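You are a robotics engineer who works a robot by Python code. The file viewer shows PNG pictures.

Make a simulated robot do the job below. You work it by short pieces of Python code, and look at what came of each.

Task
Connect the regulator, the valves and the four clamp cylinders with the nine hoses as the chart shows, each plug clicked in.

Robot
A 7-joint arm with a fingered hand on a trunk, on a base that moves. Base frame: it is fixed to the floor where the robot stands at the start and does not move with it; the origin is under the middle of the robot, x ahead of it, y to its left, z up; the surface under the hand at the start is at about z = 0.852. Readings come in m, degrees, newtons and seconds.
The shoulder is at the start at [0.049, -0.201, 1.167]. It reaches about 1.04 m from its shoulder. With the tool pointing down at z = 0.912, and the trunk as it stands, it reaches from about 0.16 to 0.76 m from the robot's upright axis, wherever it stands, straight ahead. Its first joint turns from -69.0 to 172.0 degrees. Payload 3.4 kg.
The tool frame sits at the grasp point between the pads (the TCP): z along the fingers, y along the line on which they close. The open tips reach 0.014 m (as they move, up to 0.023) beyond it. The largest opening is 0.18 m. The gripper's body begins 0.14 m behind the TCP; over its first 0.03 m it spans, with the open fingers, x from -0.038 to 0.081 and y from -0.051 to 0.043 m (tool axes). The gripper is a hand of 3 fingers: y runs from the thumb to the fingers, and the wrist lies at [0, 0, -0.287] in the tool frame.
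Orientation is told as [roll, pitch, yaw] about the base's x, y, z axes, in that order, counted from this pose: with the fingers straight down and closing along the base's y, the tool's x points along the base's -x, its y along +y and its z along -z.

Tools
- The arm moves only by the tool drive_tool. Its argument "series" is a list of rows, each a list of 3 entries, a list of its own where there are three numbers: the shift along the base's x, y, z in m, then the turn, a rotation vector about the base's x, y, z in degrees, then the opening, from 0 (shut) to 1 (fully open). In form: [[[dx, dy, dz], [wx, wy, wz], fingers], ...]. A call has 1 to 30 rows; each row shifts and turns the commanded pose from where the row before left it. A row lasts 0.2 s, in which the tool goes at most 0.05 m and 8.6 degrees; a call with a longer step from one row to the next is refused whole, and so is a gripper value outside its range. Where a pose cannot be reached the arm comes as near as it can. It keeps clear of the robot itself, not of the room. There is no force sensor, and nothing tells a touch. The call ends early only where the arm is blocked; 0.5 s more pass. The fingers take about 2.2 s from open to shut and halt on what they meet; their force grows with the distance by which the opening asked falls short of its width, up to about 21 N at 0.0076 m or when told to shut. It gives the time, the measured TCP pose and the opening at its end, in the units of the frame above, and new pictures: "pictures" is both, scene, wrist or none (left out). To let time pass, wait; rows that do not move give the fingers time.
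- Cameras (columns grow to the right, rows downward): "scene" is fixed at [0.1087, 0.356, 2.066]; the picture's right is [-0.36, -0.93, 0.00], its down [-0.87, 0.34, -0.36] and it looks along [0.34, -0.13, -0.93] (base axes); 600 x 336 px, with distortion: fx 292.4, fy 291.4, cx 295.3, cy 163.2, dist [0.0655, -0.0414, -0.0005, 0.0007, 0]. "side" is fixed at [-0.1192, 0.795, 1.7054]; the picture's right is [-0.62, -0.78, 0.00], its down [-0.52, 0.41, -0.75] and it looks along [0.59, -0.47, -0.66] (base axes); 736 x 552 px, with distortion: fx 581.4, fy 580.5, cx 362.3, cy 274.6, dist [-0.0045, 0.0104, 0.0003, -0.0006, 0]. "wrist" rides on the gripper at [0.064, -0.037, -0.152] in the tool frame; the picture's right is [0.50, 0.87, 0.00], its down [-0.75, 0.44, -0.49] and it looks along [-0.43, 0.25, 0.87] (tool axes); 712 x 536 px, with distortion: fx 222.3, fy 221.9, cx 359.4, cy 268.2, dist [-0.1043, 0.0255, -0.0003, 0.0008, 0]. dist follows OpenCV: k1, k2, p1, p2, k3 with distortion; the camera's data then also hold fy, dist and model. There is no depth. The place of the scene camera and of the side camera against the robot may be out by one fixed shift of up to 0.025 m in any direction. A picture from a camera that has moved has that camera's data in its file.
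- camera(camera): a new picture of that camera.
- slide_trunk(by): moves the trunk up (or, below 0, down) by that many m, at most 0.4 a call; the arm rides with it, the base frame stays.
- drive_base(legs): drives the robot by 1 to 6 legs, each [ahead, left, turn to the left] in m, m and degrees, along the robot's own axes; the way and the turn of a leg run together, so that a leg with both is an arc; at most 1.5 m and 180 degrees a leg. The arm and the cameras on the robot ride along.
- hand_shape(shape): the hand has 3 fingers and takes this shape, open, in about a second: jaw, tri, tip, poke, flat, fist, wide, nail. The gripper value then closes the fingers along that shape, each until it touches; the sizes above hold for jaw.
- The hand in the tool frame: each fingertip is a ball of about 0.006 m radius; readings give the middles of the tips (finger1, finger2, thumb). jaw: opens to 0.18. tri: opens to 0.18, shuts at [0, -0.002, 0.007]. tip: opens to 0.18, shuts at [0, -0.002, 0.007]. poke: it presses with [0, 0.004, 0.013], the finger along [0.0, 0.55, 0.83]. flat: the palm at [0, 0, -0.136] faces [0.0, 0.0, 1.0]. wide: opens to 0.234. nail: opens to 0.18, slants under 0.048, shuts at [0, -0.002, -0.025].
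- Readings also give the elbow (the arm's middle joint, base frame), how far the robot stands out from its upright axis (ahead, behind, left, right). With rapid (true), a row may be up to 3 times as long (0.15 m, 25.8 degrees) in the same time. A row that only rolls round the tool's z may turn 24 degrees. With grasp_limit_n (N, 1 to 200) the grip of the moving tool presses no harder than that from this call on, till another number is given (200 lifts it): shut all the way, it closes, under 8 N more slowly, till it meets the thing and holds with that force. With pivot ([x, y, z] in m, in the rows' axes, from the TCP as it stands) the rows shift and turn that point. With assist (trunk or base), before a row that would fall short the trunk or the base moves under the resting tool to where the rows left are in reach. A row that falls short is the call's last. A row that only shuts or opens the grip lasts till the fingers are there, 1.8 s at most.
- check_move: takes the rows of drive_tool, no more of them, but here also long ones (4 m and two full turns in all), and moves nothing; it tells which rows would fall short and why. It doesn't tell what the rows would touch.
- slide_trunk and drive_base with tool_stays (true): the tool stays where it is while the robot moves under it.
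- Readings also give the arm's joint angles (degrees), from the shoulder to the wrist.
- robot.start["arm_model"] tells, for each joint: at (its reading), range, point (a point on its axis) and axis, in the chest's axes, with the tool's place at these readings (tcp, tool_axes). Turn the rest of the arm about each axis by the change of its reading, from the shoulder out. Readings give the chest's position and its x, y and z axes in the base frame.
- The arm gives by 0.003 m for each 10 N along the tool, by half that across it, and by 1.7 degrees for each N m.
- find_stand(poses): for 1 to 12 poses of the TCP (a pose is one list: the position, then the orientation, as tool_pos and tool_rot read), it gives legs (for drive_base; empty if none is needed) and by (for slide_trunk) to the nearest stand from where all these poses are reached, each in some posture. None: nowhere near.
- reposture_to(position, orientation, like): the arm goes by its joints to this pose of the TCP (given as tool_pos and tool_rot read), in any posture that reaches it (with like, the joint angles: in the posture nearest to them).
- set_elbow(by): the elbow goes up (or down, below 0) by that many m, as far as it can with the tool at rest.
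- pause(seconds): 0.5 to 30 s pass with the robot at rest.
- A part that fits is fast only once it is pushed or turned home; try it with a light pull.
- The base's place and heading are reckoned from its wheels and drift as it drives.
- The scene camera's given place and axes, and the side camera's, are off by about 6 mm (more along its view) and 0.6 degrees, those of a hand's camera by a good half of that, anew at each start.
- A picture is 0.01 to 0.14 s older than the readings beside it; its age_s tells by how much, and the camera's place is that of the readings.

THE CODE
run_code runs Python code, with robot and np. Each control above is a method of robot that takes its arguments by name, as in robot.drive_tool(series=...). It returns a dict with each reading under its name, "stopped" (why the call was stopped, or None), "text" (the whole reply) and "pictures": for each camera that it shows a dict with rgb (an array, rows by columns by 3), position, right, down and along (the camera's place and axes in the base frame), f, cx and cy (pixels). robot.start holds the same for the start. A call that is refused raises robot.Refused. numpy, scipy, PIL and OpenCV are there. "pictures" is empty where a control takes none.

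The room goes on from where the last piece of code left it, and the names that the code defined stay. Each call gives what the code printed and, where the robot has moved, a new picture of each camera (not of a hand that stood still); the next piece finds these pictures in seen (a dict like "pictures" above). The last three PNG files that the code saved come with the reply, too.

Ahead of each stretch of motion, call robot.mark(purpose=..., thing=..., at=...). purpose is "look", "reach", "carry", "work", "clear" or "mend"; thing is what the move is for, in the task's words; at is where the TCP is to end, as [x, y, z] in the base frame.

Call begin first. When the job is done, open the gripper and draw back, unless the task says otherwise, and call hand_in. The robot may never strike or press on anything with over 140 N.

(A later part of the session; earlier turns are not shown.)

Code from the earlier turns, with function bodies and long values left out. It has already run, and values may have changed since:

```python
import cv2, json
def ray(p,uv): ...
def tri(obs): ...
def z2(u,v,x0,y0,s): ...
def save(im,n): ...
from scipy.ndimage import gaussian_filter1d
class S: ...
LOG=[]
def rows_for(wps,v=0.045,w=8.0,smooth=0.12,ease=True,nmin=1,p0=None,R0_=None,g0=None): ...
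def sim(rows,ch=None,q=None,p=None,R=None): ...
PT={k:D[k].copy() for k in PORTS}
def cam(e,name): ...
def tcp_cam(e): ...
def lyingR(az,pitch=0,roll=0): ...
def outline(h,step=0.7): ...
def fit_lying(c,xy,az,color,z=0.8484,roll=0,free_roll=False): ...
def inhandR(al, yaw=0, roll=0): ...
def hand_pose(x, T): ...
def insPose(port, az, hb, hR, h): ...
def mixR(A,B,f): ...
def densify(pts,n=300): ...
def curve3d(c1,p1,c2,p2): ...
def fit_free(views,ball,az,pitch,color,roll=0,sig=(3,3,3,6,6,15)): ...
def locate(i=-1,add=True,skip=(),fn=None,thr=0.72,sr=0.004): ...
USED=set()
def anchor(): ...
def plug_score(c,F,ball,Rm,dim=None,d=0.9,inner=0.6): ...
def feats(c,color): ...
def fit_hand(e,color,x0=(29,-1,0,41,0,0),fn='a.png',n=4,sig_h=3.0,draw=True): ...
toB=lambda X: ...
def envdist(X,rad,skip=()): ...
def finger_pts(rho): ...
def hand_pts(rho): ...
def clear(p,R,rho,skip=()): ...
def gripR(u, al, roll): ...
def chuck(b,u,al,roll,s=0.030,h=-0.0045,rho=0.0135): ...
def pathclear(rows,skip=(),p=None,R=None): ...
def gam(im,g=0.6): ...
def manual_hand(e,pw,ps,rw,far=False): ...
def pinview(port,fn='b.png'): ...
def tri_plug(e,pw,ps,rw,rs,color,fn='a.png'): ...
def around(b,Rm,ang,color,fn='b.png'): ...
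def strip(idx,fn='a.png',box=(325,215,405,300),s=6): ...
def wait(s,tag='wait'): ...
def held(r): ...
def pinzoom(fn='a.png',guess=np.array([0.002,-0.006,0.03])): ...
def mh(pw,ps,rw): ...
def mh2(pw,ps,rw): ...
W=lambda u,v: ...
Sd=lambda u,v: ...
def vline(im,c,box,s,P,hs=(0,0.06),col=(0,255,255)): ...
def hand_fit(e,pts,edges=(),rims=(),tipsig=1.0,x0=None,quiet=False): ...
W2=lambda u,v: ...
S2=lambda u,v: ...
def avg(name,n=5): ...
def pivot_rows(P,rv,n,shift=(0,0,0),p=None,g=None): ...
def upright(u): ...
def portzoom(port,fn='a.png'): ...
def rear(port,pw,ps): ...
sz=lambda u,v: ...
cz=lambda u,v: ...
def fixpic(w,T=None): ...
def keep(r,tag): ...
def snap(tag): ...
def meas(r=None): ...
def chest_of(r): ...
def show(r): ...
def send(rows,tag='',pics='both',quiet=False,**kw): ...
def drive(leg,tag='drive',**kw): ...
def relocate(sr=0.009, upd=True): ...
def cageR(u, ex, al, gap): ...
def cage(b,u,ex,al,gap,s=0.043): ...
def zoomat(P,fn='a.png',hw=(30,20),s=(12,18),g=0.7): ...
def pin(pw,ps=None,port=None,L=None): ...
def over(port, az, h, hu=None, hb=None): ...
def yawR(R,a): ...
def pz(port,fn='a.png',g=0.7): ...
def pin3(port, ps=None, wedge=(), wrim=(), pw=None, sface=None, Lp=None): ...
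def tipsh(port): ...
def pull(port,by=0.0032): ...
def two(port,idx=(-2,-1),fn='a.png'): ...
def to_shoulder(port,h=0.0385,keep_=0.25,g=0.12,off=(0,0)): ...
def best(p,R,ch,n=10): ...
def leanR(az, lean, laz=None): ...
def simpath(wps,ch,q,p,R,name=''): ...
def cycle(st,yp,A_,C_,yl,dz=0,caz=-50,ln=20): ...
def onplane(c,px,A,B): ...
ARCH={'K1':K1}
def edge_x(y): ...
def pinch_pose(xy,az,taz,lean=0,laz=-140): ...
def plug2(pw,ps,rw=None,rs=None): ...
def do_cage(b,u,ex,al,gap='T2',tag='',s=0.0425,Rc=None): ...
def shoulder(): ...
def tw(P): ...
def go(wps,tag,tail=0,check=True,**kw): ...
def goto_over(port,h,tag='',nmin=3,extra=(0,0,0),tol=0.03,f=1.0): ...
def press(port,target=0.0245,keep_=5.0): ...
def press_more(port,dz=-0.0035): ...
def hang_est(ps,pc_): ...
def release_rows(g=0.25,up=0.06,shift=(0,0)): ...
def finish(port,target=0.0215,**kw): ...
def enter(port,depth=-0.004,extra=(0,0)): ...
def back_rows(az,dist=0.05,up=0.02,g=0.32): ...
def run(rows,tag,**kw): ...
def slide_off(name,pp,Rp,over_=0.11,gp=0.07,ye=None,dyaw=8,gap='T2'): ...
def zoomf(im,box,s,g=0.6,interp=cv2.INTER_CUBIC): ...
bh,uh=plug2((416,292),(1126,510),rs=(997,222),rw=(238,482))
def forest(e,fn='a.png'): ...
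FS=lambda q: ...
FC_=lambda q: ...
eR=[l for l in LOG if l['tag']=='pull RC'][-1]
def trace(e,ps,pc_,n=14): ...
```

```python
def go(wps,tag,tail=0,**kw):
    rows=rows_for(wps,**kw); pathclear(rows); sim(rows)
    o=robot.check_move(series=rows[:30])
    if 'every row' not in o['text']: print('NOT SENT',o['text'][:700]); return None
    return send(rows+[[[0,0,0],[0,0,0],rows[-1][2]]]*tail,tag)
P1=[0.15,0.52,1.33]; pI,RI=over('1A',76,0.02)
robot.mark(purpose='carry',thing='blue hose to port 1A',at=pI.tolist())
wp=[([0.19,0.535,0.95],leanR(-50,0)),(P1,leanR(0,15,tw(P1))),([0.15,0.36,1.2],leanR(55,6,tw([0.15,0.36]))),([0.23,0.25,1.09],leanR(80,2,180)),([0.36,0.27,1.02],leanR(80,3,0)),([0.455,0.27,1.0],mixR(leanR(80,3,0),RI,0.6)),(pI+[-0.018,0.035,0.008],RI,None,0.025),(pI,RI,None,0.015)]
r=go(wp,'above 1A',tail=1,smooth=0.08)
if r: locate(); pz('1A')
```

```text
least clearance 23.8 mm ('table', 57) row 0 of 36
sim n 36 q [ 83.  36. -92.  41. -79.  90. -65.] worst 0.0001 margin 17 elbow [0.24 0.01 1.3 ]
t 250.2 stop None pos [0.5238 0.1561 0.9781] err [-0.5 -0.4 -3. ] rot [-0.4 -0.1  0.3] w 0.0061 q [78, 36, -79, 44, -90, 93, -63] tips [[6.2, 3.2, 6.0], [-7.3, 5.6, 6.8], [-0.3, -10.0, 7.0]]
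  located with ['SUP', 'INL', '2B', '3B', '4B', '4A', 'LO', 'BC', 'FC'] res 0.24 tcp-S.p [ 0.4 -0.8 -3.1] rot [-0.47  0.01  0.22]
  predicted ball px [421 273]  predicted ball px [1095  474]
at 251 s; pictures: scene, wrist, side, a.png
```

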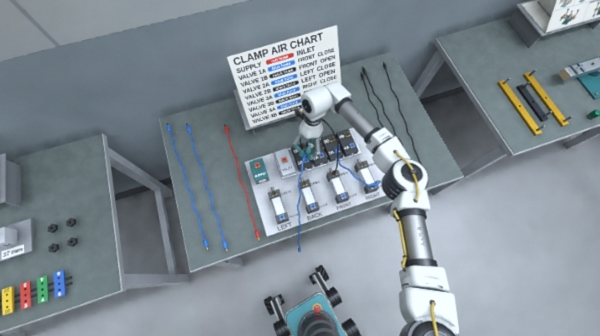

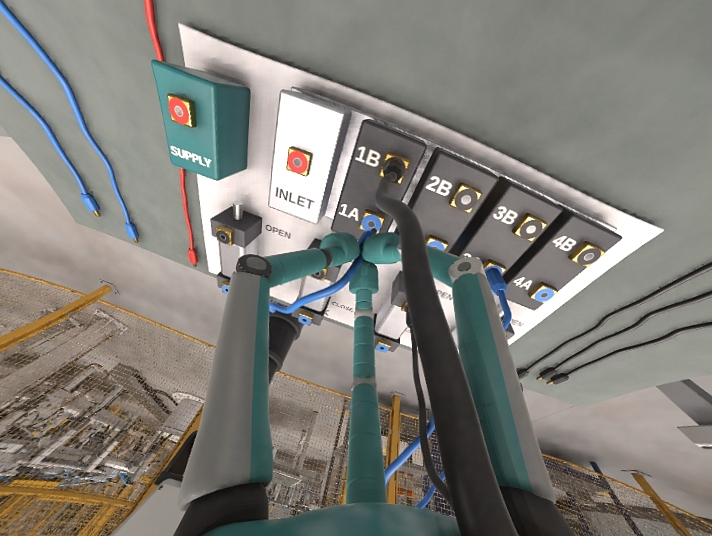

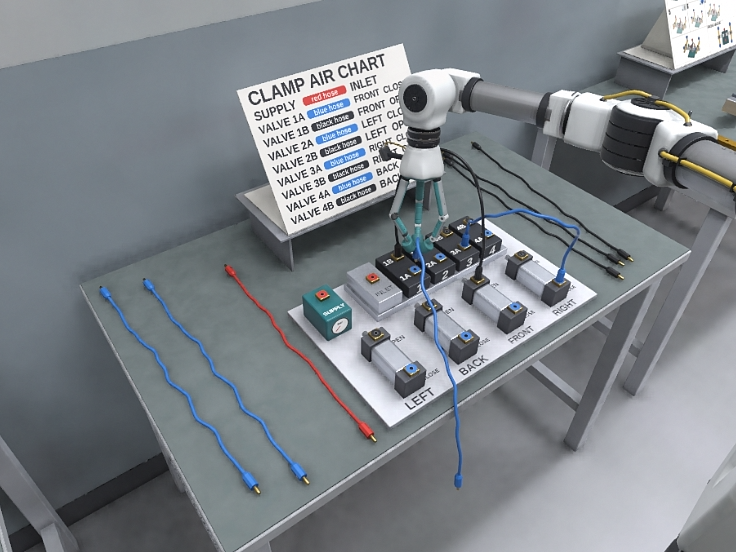

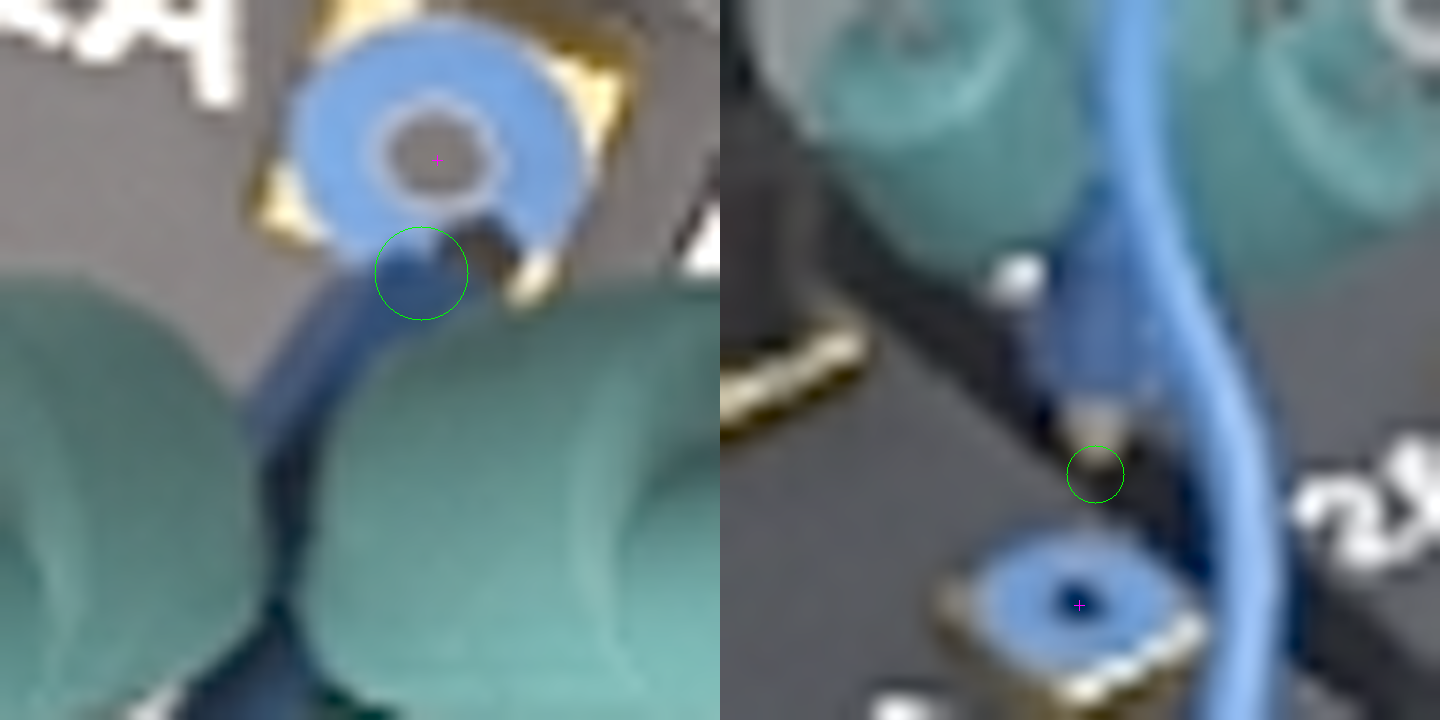

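```python
pin3('1A',ps=(1095,441),pw=(478,260))
robot.mark(purpose='work',thing='plug of blue hose into port 1A',at=(PT['1A']+[0,0,0.04]).tolist())
goto_over('1A',0.0055,f=0.5)
```

```text
hb [11.7  6.2 48.3] L 43.6 alpha 18.2 axis [ 0.068 -0.076 -0.995] ball-port [ 3.3 -4.1 17.8] sd [0.42 0.32 0.71] res [-0.1, -0.1, -0.7, 0.7, 0.1, -0.2, -0.6]
t 251.8 stop None pos [0.5211 0.1599 0.9662] err [-2.1  2.   0.4] rot [ 0.2 -0.1  0.3] w 0.0061 q [77, 35, -78, 40, -88, 93, -65] tips [[6.2, 3.2, 6.0], [-7.3, 5.6, 6.8], [-0.3, -10.0, 7.0]]
  located with ['SUP', 'INL', '2B', '3B', '4B', '4A', 'LO', 'BC', 'FC'] res 0.22 tcp-S.p [-1.6  0.4  0.5] rot [ 0.25 -0.05  0.04]
  ball-port [-1.5  0.6  6. ] axis [ 0.035 -0.034 -0.999]
  predicted ball px [447 271]  predicted ball px [1088  451]
at 252 s; pictures: scene, wrist, side, a.png
```

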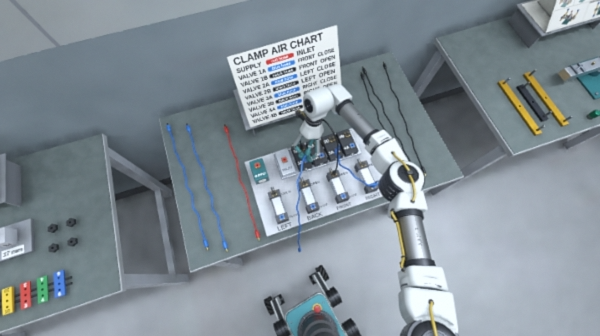

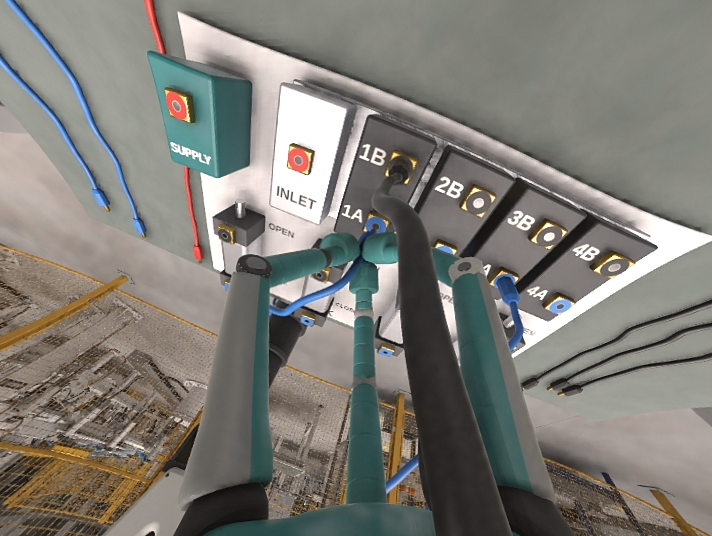

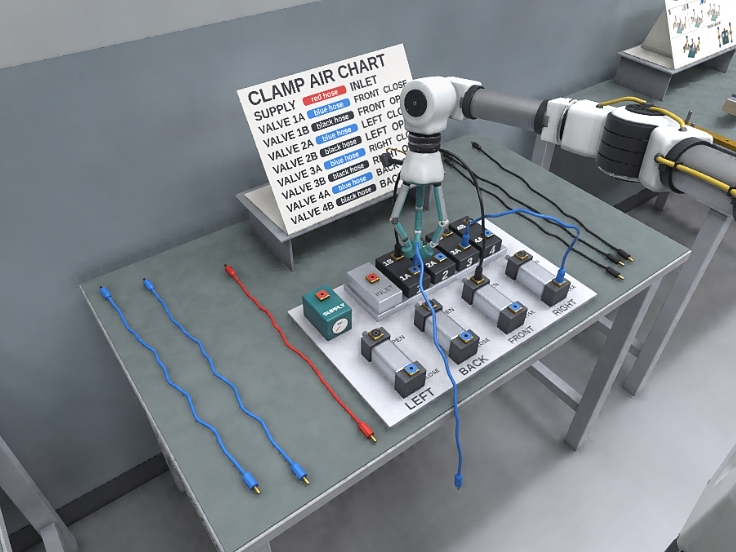

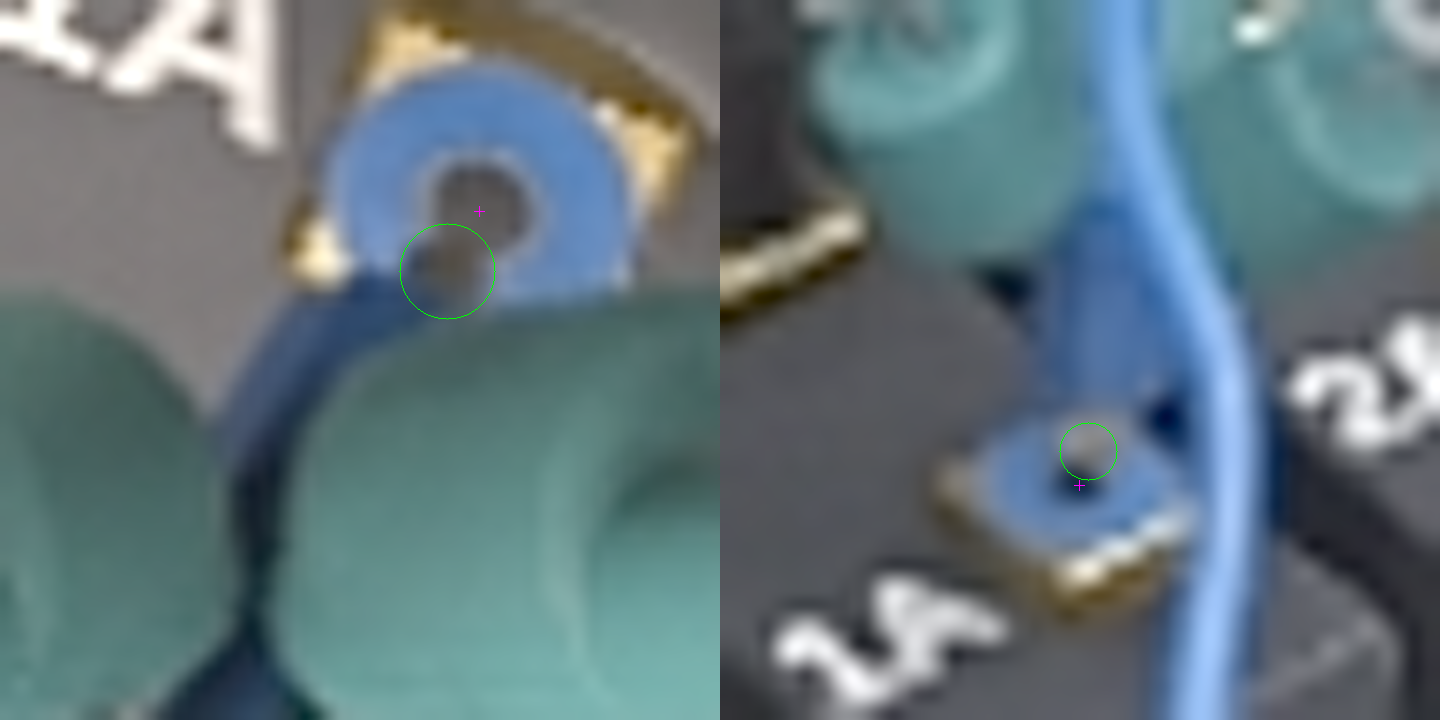

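```python
finish('1A',target=0.0205)
```

```text
located with ['SUP', 'INL', '2B', '3B', '4B', '4A', 'LO', 'BO', 'BC', 'FC'] res 0.2 tcp-S.p [ 0.8 -0.6  1.8] rot [-0.01 -0.02 -0.05]
  entered: ball-port [ 0.8 -0.6 -2.2] give 1.8
  located with ['SUP', 'INL', '2B', '3B', '4B', '4A', 'LO', 'BO', 'LC', 'BC'] res 0.24 tcp-S.p [ 0.7  0.2 11.7] rot [ 0.38 -0.43 -0.43]
  pressed: tips [-0.2  0.9 32.2] give 11.7 mm rho [6.4 8.6 9.3]
  located with ['SUP', 'INL', '2B', '3B', '4B', '4A', 'LO', 'BO', 'LC', 'BC'] res 0.23 tcp-S.p [ 0.3 -1.1 -2.2] rot [ 0.12 -0.05 -0.34]
  pulled: tips [-0.6 -0.3 34.2] give -2.2 mm
at 258 s; pictures: scene, wrist, side, a.png
```

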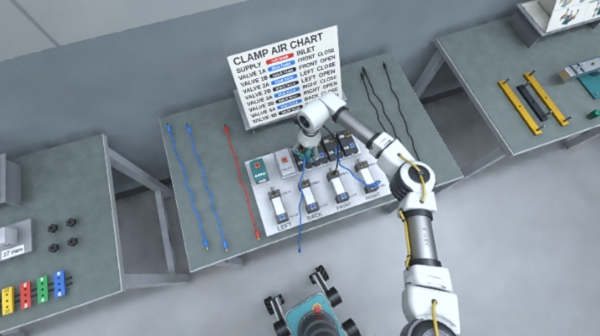

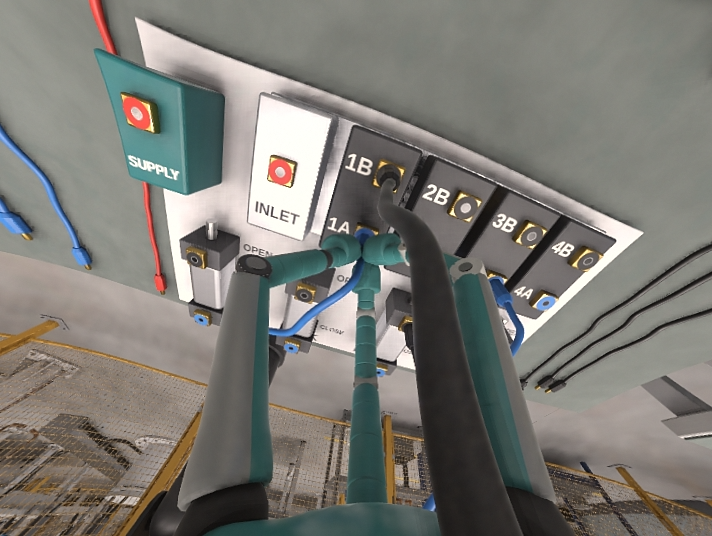

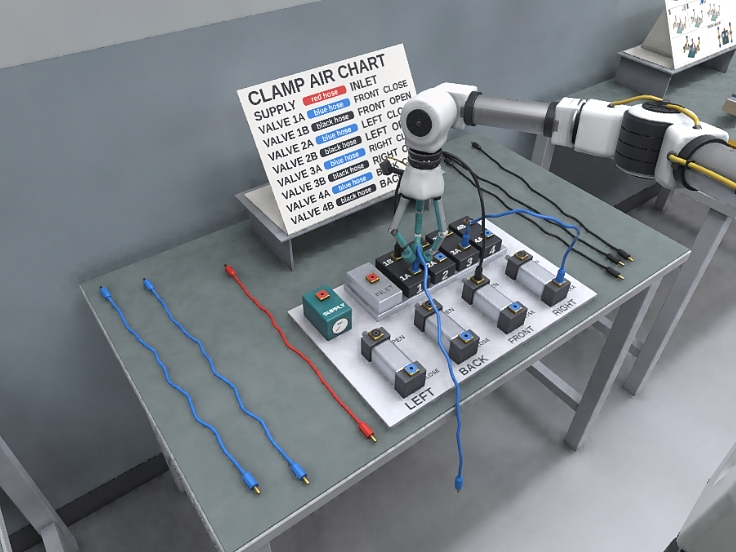

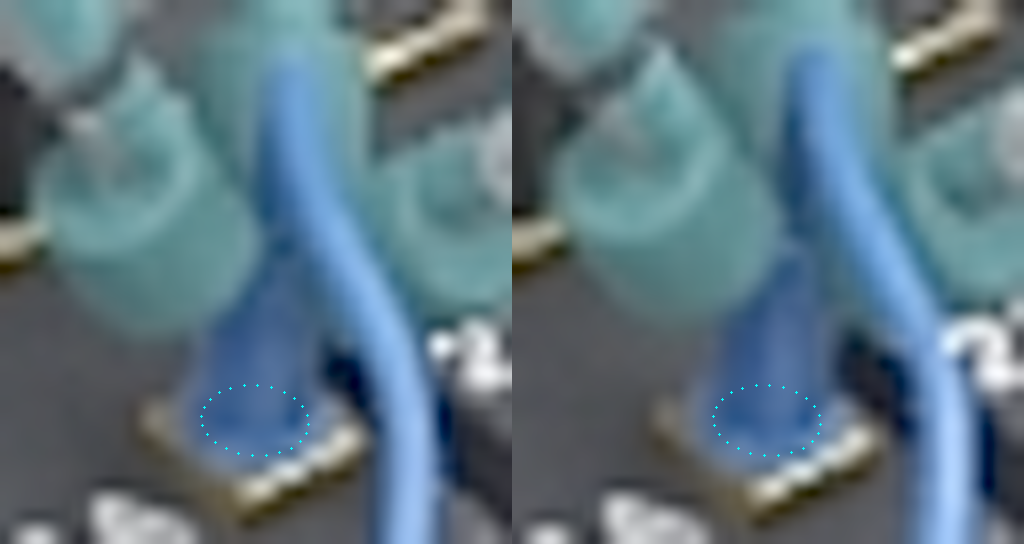

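```python
def press(port,target=0.0215,keep_=4.0,h0=0.0385):
    # loosen, so that the plug stands free in the hole while the hand turns upright; close at its shoulder; press
    e=LOG[-1]; p,R=e['tcp']; c=p+R@[0,0,0.007]; rv=upright(R[:,2]); a=np.linalg.norm(rv); rv=rv*max(0,a-keep_)/a
    h0=max(h0,c[2]-PT[port][2]-0.001)
    sh=np.r_[PT[port][:2]-c[:2]-(S.p-p)[:2]*0.5,PT[port][2]+h0-(c[2]+S.p[2]-p[2])]; n=max(1,int(np.ceil(np.linalg.norm(rv)/5)))
    rows=pivot_rows(c,rv,n,shift=sh,p=p,g=0.075)+[[[0,0,0],[0,0,0],0.075],[[0,0,0],[0,0,0],0.005]]
    dz=target-h0; n=max(2,int(np.ceil(-dz/0.004)))
    rows+=[[[0,0,dz/n],[0,0,0],0.005]]*n
    send(rows,'press '+port,quiet=True); locate(skip=(port,)); p,R=LOG[-1]['tcp']; S.defl=p[2]-S.p[2]; S.h0=tipsh(port)[2]
    T=np.array(S.r['fingertips']); print('  pressed: tips',tipsh(port).round(1),'give %.1f mm'%(S.defl*1e3),'rho',(np.linalg.norm(T[:,:2]-T[:,:2].mean(0),axis=1)*1e3).round(1)); return S.h0,S.defl
robot.mark(purpose='mend',thing='press plug home in 1A',at=(PT['1A']+[0,0,0.038]).tolist())
h,df=press('1A')
if 28.5<h<32.3: pull('1A')
two('1A')
```

```text
located with ['SUP', 'INL', '2B', '3B', '4B', '4A', 'LO', 'BO', 'LC', 'BC'] res 0.29 tcp-S.p [ 0.8  1.1 11.3] rot [ 0.21 -0.26 -0.33]
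  pressed: tips [ 0.7  1.6 32.8] give 11.3 mm rho [7.5 8.4 7.1]
at 261 s; pictures: scene, wrist, side, a.png
```

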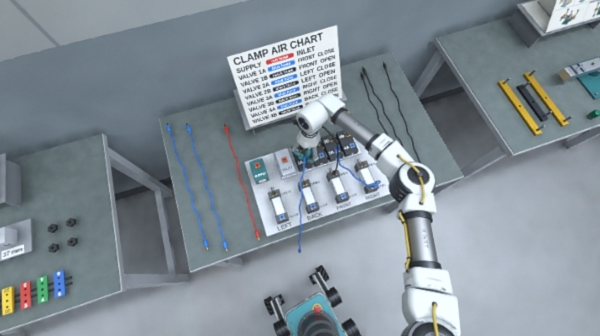

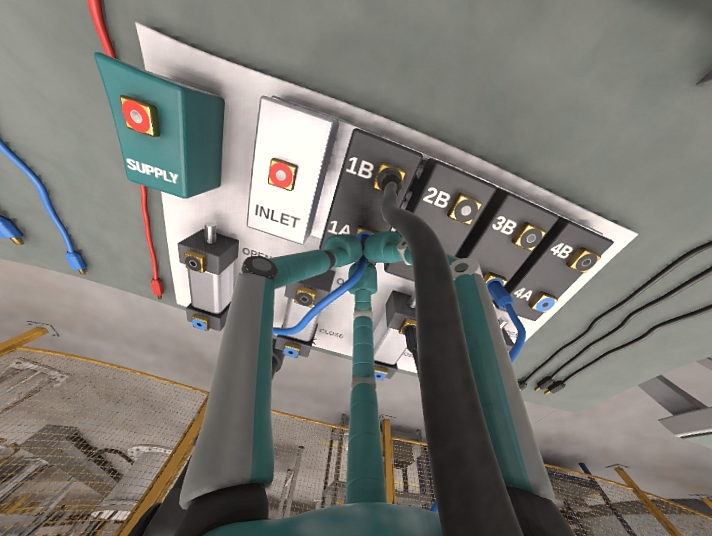

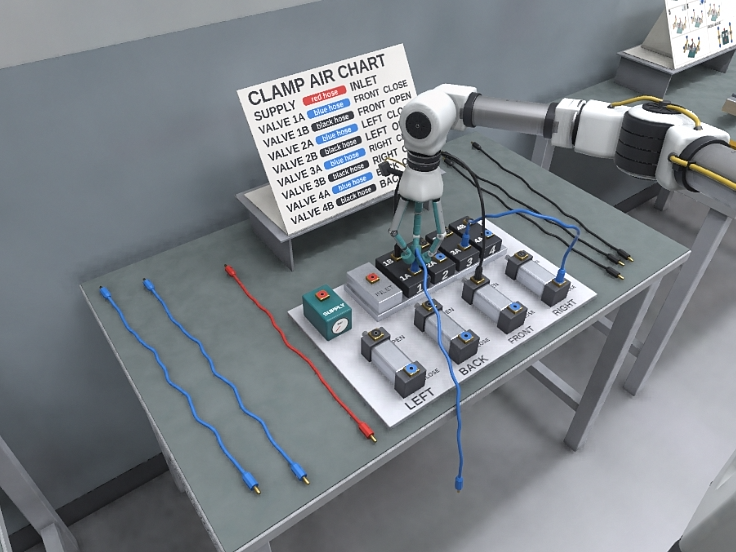

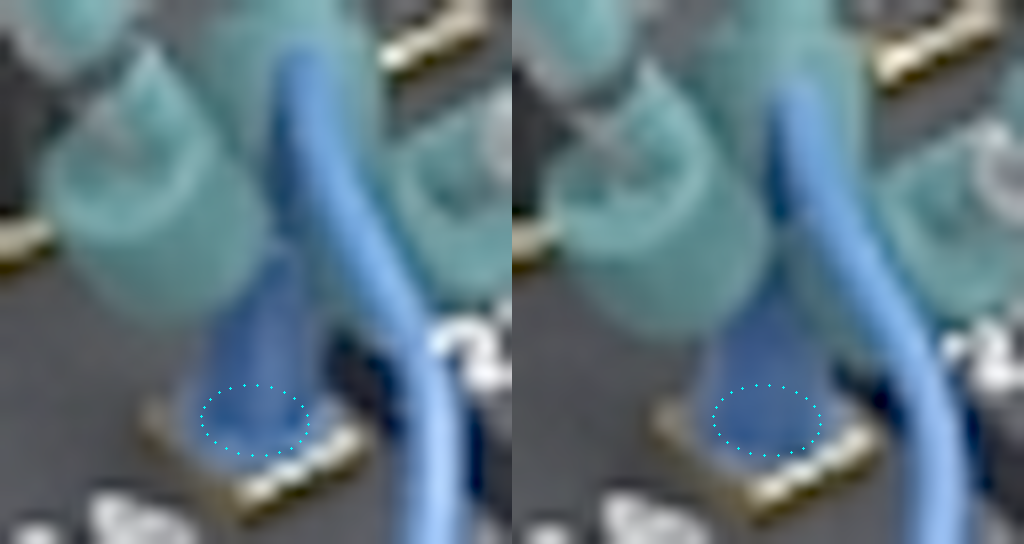

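```python
pull('1A'); two('1A')
M=hang_est((459,482),(299.5,250))
```

```text
located with ['SUP', 'INL', '2B', '3B', '4B', '4A', 'LO', 'BO', 'LC', 'BC'] res 0.33 tcp-S.p [ 0.4 -0.5 -0.6] rot [-0.04  0.06 -0.3 ]
  pulled: tips [ 0.3  0.  36.4] give -0.6 mm
  hanging plug middle [0.2085 0.3065 0.6651] [[0.2, 0.1], [-0.1, -0.1]]
at 262 s; pictures: scene, wrist, side, a.png
```

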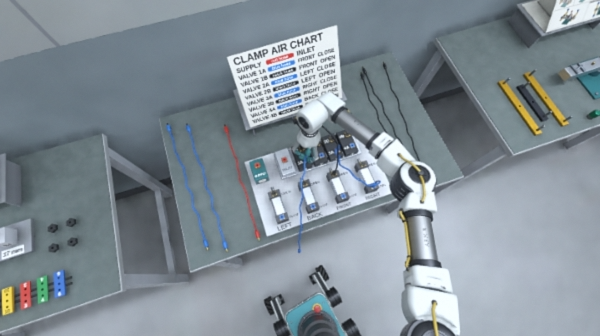

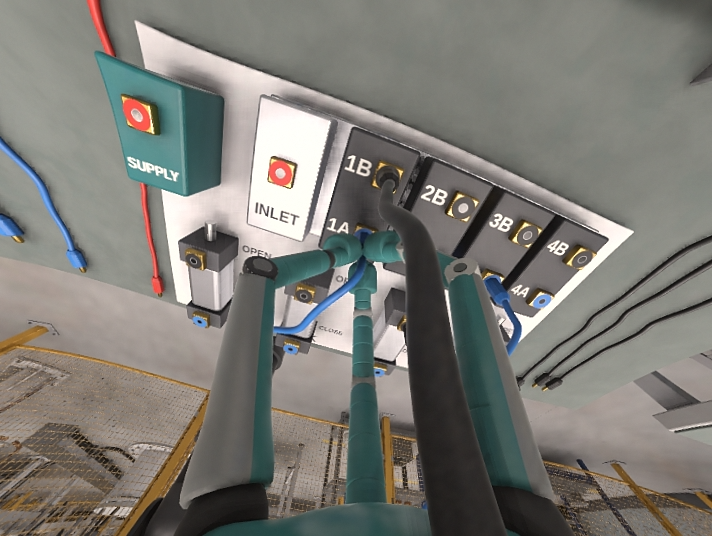

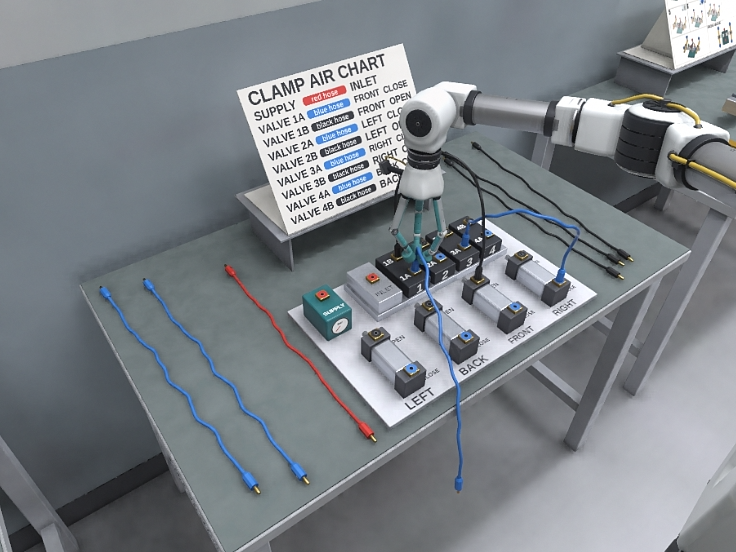

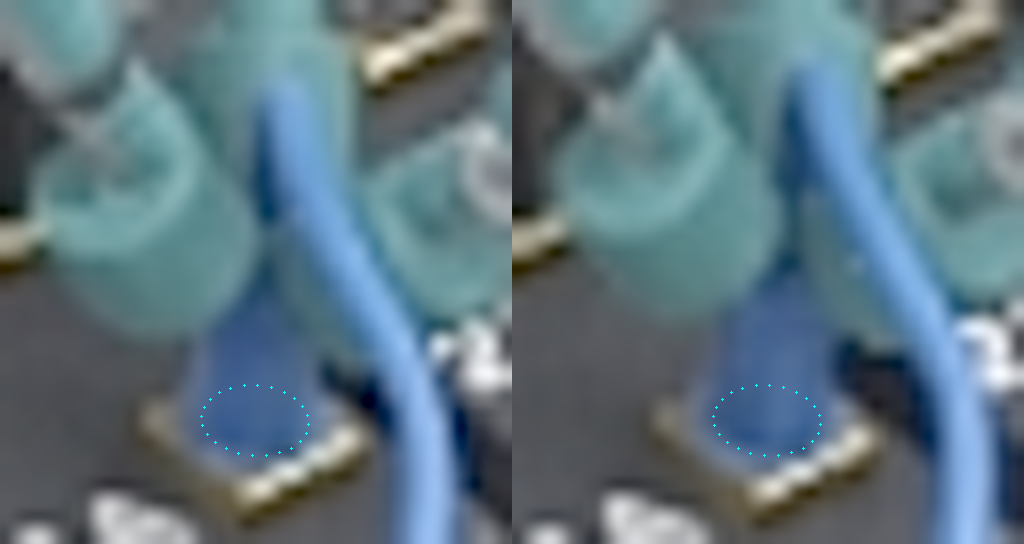

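```python
import inspect
print(S.p,S.g)
two('1A')
```

```text
[0.5232 0.1579 0.9543] 0.005
at 262 s; pictures: a.png
```

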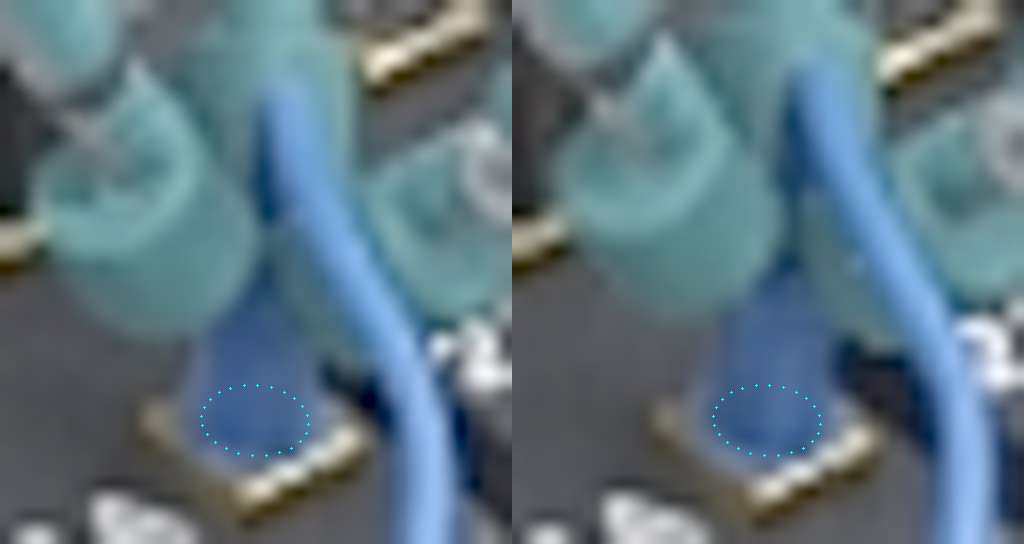

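```python
robot.mark(purpose='work',thing='blue plug in 1A (light pull)',at=[float(x) for x in S.p+[0,0,0.003]])
send([[[0,0,0.001],[0,0,0],S.g]]*3,'pull 1A b',quiet=True); locate(skip=('1A',)); p,R=LOG[-1]['tcp']
print('tips',tipsh('1A').round(1),'give %.1f'%((p[2]-S.p[2])*1e3))
two('1A',idx=(-3,-1))
```

```text
located with ['SUP', 'INL', '2B', '3B', '4B', '4A', 'LO', 'BO', 'LC', 'BC'] res 0.22 tcp-S.p [ 0.7 -0.7 -2.1] rot [-0.01  0.09 -0.32]
tips [ 0.5 -0.2 37.9] give -2.1
at 264 s; pictures: scene, wrist, side, a.png
```

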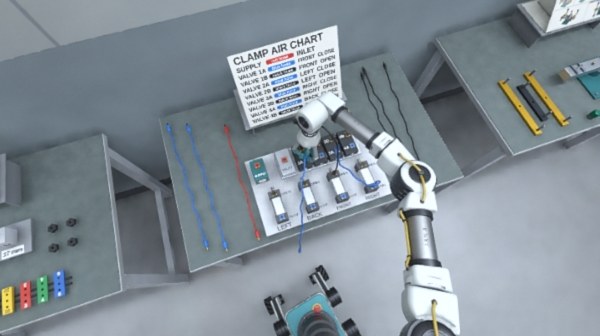

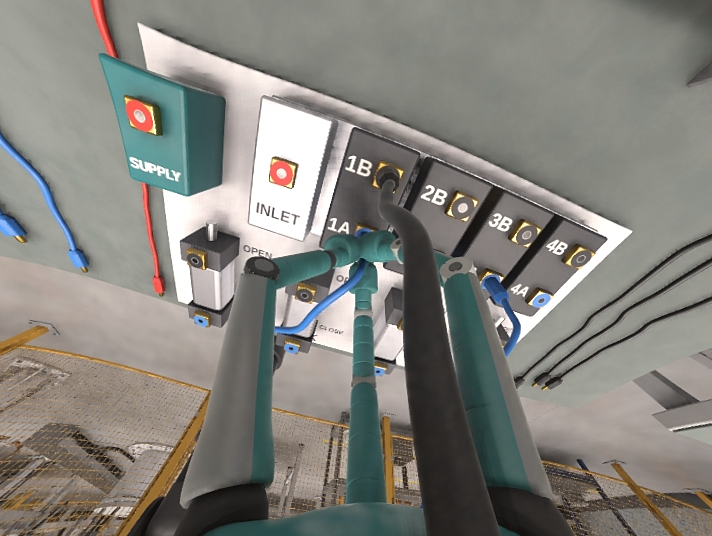

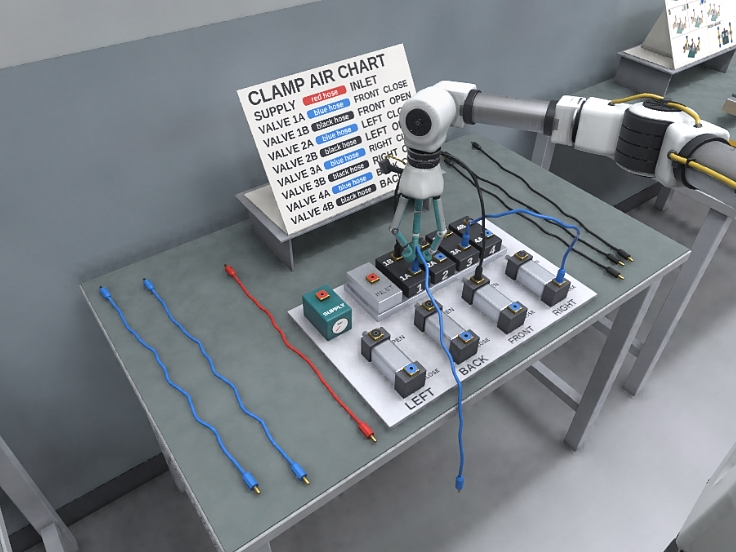

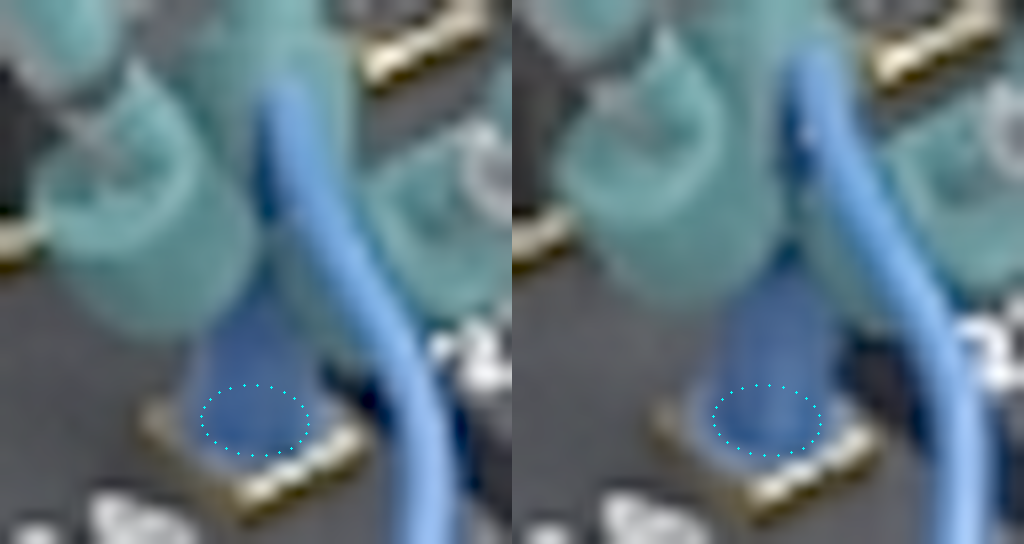

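```python
USED.add('1A')
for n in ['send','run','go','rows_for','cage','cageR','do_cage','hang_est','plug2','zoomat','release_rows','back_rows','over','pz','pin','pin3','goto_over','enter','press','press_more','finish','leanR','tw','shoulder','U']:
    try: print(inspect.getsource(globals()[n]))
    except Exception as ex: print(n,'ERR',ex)
```

```text
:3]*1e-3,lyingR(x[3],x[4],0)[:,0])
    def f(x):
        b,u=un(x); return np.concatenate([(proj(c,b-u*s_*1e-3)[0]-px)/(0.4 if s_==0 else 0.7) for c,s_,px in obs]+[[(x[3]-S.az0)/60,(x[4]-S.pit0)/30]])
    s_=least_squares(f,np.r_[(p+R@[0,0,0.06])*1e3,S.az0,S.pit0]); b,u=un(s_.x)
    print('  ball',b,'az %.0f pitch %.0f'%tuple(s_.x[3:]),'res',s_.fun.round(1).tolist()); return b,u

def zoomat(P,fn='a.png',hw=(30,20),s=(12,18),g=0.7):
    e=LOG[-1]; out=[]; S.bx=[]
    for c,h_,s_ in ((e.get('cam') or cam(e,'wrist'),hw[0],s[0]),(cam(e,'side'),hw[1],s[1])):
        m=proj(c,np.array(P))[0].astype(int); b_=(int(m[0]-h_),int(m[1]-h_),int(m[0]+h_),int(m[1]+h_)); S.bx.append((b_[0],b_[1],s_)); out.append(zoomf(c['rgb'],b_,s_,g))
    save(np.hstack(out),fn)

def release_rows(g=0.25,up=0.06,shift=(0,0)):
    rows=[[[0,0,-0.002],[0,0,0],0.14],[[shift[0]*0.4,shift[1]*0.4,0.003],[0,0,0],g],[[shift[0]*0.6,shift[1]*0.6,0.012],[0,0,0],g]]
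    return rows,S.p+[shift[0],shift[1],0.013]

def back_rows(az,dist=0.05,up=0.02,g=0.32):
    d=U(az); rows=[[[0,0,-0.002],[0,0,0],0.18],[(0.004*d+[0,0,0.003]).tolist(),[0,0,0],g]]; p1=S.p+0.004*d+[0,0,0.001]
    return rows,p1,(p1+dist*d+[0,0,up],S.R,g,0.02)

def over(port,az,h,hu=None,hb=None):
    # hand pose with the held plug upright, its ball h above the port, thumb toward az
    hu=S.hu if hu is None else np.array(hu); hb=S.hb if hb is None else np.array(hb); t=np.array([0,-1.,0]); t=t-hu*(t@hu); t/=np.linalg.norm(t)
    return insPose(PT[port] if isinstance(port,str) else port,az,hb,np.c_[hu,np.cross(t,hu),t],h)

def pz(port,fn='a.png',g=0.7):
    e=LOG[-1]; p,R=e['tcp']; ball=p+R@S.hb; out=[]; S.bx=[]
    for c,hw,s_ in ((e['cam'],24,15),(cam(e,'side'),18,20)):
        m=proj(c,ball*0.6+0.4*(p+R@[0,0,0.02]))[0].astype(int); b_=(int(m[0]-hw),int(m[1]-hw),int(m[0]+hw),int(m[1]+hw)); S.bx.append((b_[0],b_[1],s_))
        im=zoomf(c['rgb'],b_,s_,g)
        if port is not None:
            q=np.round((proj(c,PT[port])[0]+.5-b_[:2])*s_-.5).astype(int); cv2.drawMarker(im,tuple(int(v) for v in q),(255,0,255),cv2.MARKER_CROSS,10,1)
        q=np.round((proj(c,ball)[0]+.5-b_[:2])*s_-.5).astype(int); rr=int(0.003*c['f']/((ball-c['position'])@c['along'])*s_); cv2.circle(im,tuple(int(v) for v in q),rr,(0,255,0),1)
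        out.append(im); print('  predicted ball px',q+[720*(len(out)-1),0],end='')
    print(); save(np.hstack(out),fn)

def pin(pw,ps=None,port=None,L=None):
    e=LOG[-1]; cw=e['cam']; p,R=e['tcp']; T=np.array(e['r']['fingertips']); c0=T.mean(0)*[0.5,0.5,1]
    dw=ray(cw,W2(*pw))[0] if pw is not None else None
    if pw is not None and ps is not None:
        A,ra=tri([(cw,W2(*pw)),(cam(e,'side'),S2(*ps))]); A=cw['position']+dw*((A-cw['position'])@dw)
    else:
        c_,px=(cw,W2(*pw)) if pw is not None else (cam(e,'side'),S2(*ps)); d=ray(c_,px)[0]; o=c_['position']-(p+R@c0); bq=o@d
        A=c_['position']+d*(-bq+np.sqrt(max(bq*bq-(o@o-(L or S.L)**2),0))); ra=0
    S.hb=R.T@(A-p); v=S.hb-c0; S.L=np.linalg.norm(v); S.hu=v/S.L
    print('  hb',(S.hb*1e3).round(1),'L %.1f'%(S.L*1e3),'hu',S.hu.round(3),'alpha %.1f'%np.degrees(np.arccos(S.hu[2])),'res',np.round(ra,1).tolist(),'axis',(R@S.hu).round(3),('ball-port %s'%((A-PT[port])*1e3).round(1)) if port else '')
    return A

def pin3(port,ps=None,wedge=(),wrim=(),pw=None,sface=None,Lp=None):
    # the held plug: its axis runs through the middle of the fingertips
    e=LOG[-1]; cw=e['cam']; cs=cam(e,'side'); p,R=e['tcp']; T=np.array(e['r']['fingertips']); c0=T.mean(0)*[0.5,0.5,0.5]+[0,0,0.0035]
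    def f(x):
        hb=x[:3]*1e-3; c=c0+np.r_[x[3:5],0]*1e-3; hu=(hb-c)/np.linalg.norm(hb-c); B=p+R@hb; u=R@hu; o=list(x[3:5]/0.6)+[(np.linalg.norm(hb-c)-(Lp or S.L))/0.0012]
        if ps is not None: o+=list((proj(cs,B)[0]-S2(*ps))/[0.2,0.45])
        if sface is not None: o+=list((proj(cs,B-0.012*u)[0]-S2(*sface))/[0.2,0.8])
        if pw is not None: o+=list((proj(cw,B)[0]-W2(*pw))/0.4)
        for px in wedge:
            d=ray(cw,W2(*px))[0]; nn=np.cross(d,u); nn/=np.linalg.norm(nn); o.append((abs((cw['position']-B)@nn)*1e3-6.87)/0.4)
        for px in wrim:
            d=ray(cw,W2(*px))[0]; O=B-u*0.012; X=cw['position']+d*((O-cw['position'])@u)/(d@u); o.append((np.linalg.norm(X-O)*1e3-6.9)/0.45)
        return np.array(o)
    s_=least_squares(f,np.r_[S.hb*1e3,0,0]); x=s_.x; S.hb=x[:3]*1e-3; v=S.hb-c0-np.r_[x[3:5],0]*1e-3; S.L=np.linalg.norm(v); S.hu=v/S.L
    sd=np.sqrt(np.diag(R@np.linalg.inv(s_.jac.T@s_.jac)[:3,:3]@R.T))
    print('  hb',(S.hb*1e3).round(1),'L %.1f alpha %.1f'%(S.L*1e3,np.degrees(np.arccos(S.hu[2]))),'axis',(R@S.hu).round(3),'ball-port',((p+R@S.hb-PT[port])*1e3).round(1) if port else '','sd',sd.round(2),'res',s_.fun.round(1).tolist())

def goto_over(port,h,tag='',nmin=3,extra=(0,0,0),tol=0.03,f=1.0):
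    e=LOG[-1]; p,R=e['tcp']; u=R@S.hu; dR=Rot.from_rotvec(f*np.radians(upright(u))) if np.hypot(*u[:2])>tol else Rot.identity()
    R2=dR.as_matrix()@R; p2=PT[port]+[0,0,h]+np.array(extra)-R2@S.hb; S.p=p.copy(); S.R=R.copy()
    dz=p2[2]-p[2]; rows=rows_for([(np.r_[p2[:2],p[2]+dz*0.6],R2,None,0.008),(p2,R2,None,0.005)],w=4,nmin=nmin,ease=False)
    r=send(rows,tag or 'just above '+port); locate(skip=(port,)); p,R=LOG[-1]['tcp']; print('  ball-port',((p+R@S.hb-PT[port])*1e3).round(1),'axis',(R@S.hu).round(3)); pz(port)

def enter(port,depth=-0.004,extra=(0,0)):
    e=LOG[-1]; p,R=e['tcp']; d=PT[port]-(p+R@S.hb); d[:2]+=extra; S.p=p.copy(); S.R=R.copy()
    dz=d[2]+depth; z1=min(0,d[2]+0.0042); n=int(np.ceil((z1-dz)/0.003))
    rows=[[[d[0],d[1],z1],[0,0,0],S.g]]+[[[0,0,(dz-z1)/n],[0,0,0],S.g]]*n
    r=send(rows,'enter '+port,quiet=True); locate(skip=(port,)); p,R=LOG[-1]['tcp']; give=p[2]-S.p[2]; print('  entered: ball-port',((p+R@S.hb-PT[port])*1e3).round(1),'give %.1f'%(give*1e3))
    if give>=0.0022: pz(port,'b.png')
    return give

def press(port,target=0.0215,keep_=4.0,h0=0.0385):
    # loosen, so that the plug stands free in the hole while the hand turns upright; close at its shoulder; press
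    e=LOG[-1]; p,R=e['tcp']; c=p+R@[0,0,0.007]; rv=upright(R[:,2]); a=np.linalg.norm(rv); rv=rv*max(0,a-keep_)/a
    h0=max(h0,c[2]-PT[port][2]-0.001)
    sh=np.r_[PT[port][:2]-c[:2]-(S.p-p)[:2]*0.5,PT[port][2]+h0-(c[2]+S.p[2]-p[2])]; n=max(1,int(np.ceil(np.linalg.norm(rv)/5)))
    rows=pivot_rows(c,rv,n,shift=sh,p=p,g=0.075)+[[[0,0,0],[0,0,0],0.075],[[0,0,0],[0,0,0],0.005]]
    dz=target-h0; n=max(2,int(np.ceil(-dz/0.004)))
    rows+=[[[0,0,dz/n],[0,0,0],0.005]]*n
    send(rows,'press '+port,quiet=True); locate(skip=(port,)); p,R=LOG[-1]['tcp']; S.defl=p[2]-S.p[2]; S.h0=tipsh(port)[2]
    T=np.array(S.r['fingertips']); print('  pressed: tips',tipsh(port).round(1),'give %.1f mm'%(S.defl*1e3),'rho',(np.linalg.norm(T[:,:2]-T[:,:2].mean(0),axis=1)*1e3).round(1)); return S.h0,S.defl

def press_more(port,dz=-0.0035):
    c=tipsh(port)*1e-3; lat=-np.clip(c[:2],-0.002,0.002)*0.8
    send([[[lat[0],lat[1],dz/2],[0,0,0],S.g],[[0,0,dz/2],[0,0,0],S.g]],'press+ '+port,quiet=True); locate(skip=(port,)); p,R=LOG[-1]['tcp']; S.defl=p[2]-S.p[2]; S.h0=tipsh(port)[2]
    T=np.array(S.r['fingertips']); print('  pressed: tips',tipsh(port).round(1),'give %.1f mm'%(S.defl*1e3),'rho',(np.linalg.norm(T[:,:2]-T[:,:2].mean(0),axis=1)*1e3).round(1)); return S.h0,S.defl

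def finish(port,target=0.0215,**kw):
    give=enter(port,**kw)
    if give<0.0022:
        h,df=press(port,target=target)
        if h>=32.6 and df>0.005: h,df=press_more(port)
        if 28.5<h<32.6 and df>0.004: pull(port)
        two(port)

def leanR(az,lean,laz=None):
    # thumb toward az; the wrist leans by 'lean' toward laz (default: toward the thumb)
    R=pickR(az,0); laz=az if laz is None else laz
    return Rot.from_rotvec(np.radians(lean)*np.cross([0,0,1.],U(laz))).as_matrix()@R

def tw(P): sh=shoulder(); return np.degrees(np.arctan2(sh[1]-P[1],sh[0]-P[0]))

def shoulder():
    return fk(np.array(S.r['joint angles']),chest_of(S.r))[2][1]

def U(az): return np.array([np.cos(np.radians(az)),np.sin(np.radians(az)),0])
at 264 s; pictures: none, as the robot has not moved
```

```python
M=hang_est((459.5,483),(300,250))
u=np.array([-0.2,0,-0.98]); pc,Rc=cage(M+0.024*u,u,[1,0,0],22,'T2'); pre=pc+[-0.022,0,0.03]
rows,p1=release_rows()
R0=S.R.copy()
wps=[(p1+[-0.003,0.008,0.045],R0,0.25,0.025),((0.455,0.27,1.04),yawR(R0,-12),0.25),((0.30,0.29,1.04),yawR(R0,-55),0.22),((0.14,0.305,0.98),mixR(yawR(R0,-100),Rc,0.3),0.2),((0.135,pre[1],0.76),Rc,0.2),(pre,Rc,0.2,0.025)]
rr=rows+rows_for(wps,p0=p1,g0=0.25,smooth=0.1)
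pathclear(rr); sim(rr); print(pre, robot.check_move(series=rr[:30])['text'][:200])
```

```text
hanging plug middle [0.2082 0.3042 0.659 ] [[0.3, 0.1], [-0.1, -0.1]]
  least clearance 30.5 mm ('p1A', 0) row 0 of 29
sim n 29 q [  51.   39.  -97.  109. -142.   72.  150.] worst 0.0002 margin 8 elbow [ 0.16 -0.03  1.14]
[0.1888 0.3042 0.7145] every row is in reach
fingertips at the last pose, as now bent (base frame): [[0.188, 0.301, 0.707], [0.194, 0.312, 0.707], [0.194, 0.298, 0.707]]
at 267 s; pictures: scene, wrist, side
```

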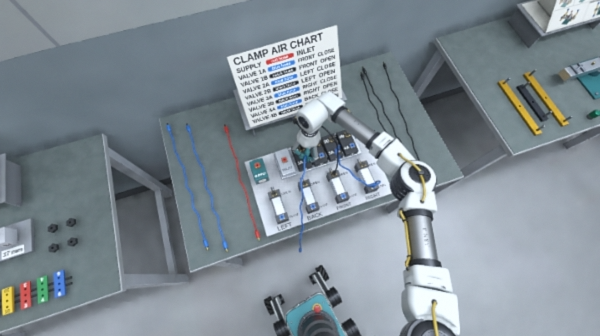

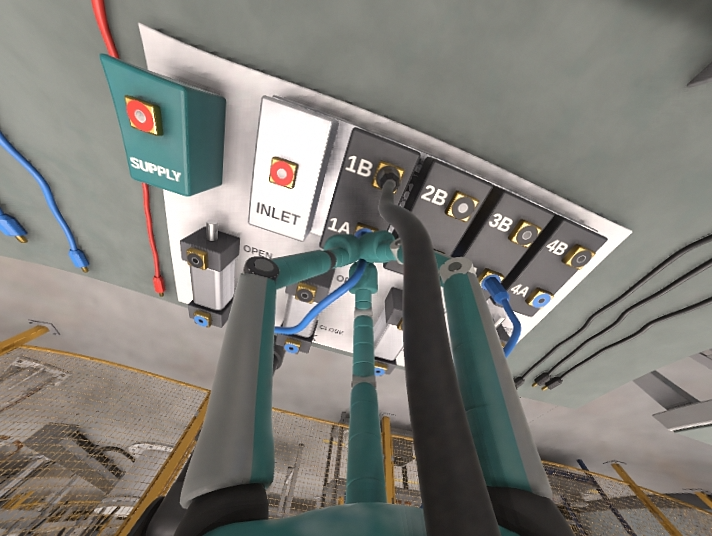

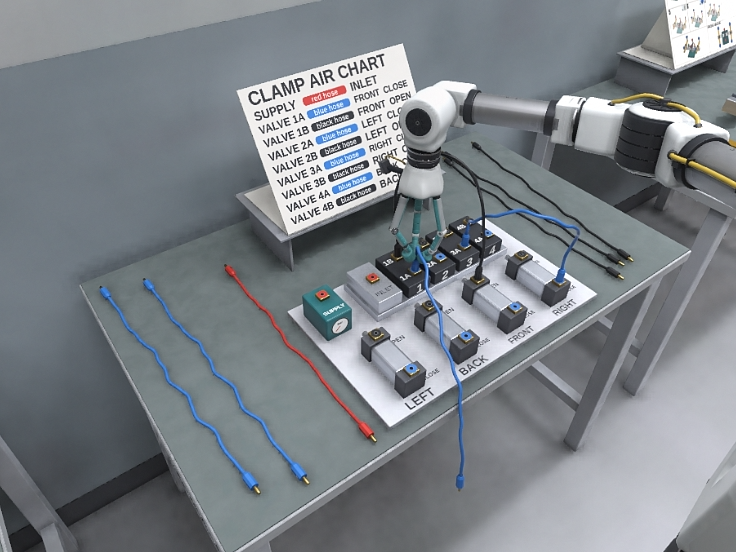

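```python
robot.mark(purpose='clear',thing='blue plug in 1A',at=[0.455,0.27,1.04])
send(rr[:9],'',pics=None,quiet=True)
robot.mark(purpose='reach',thing='hanging plug of the blue hose from 1A',at=pre.tolist())
send(rr[9:]+[[[0,0,0],[0,0,0],0.2]],'pre hang b2')
e=LOG[-1]; e['cam']=cam(e,'wrist'); e['tcp']=tcp_cam(e); zoomat(M,hw=(45,30),s=(8,12))
```

```text
t 274.4 stop None pos [0.1854 0.3028 0.7131] err [-3.3 -1.3 -1.4] rot [-24.5  -0.3 165.5] w 0.0365 q [46, 40, -92, 110, -144, 74, 147] tips [[22.6, 13.1, 8.1], [-21.7, 12.0, 6.6], [0.2, -24.5, 7.8]]
at 275 s; pictures: scene, wrist, side, a.png
```

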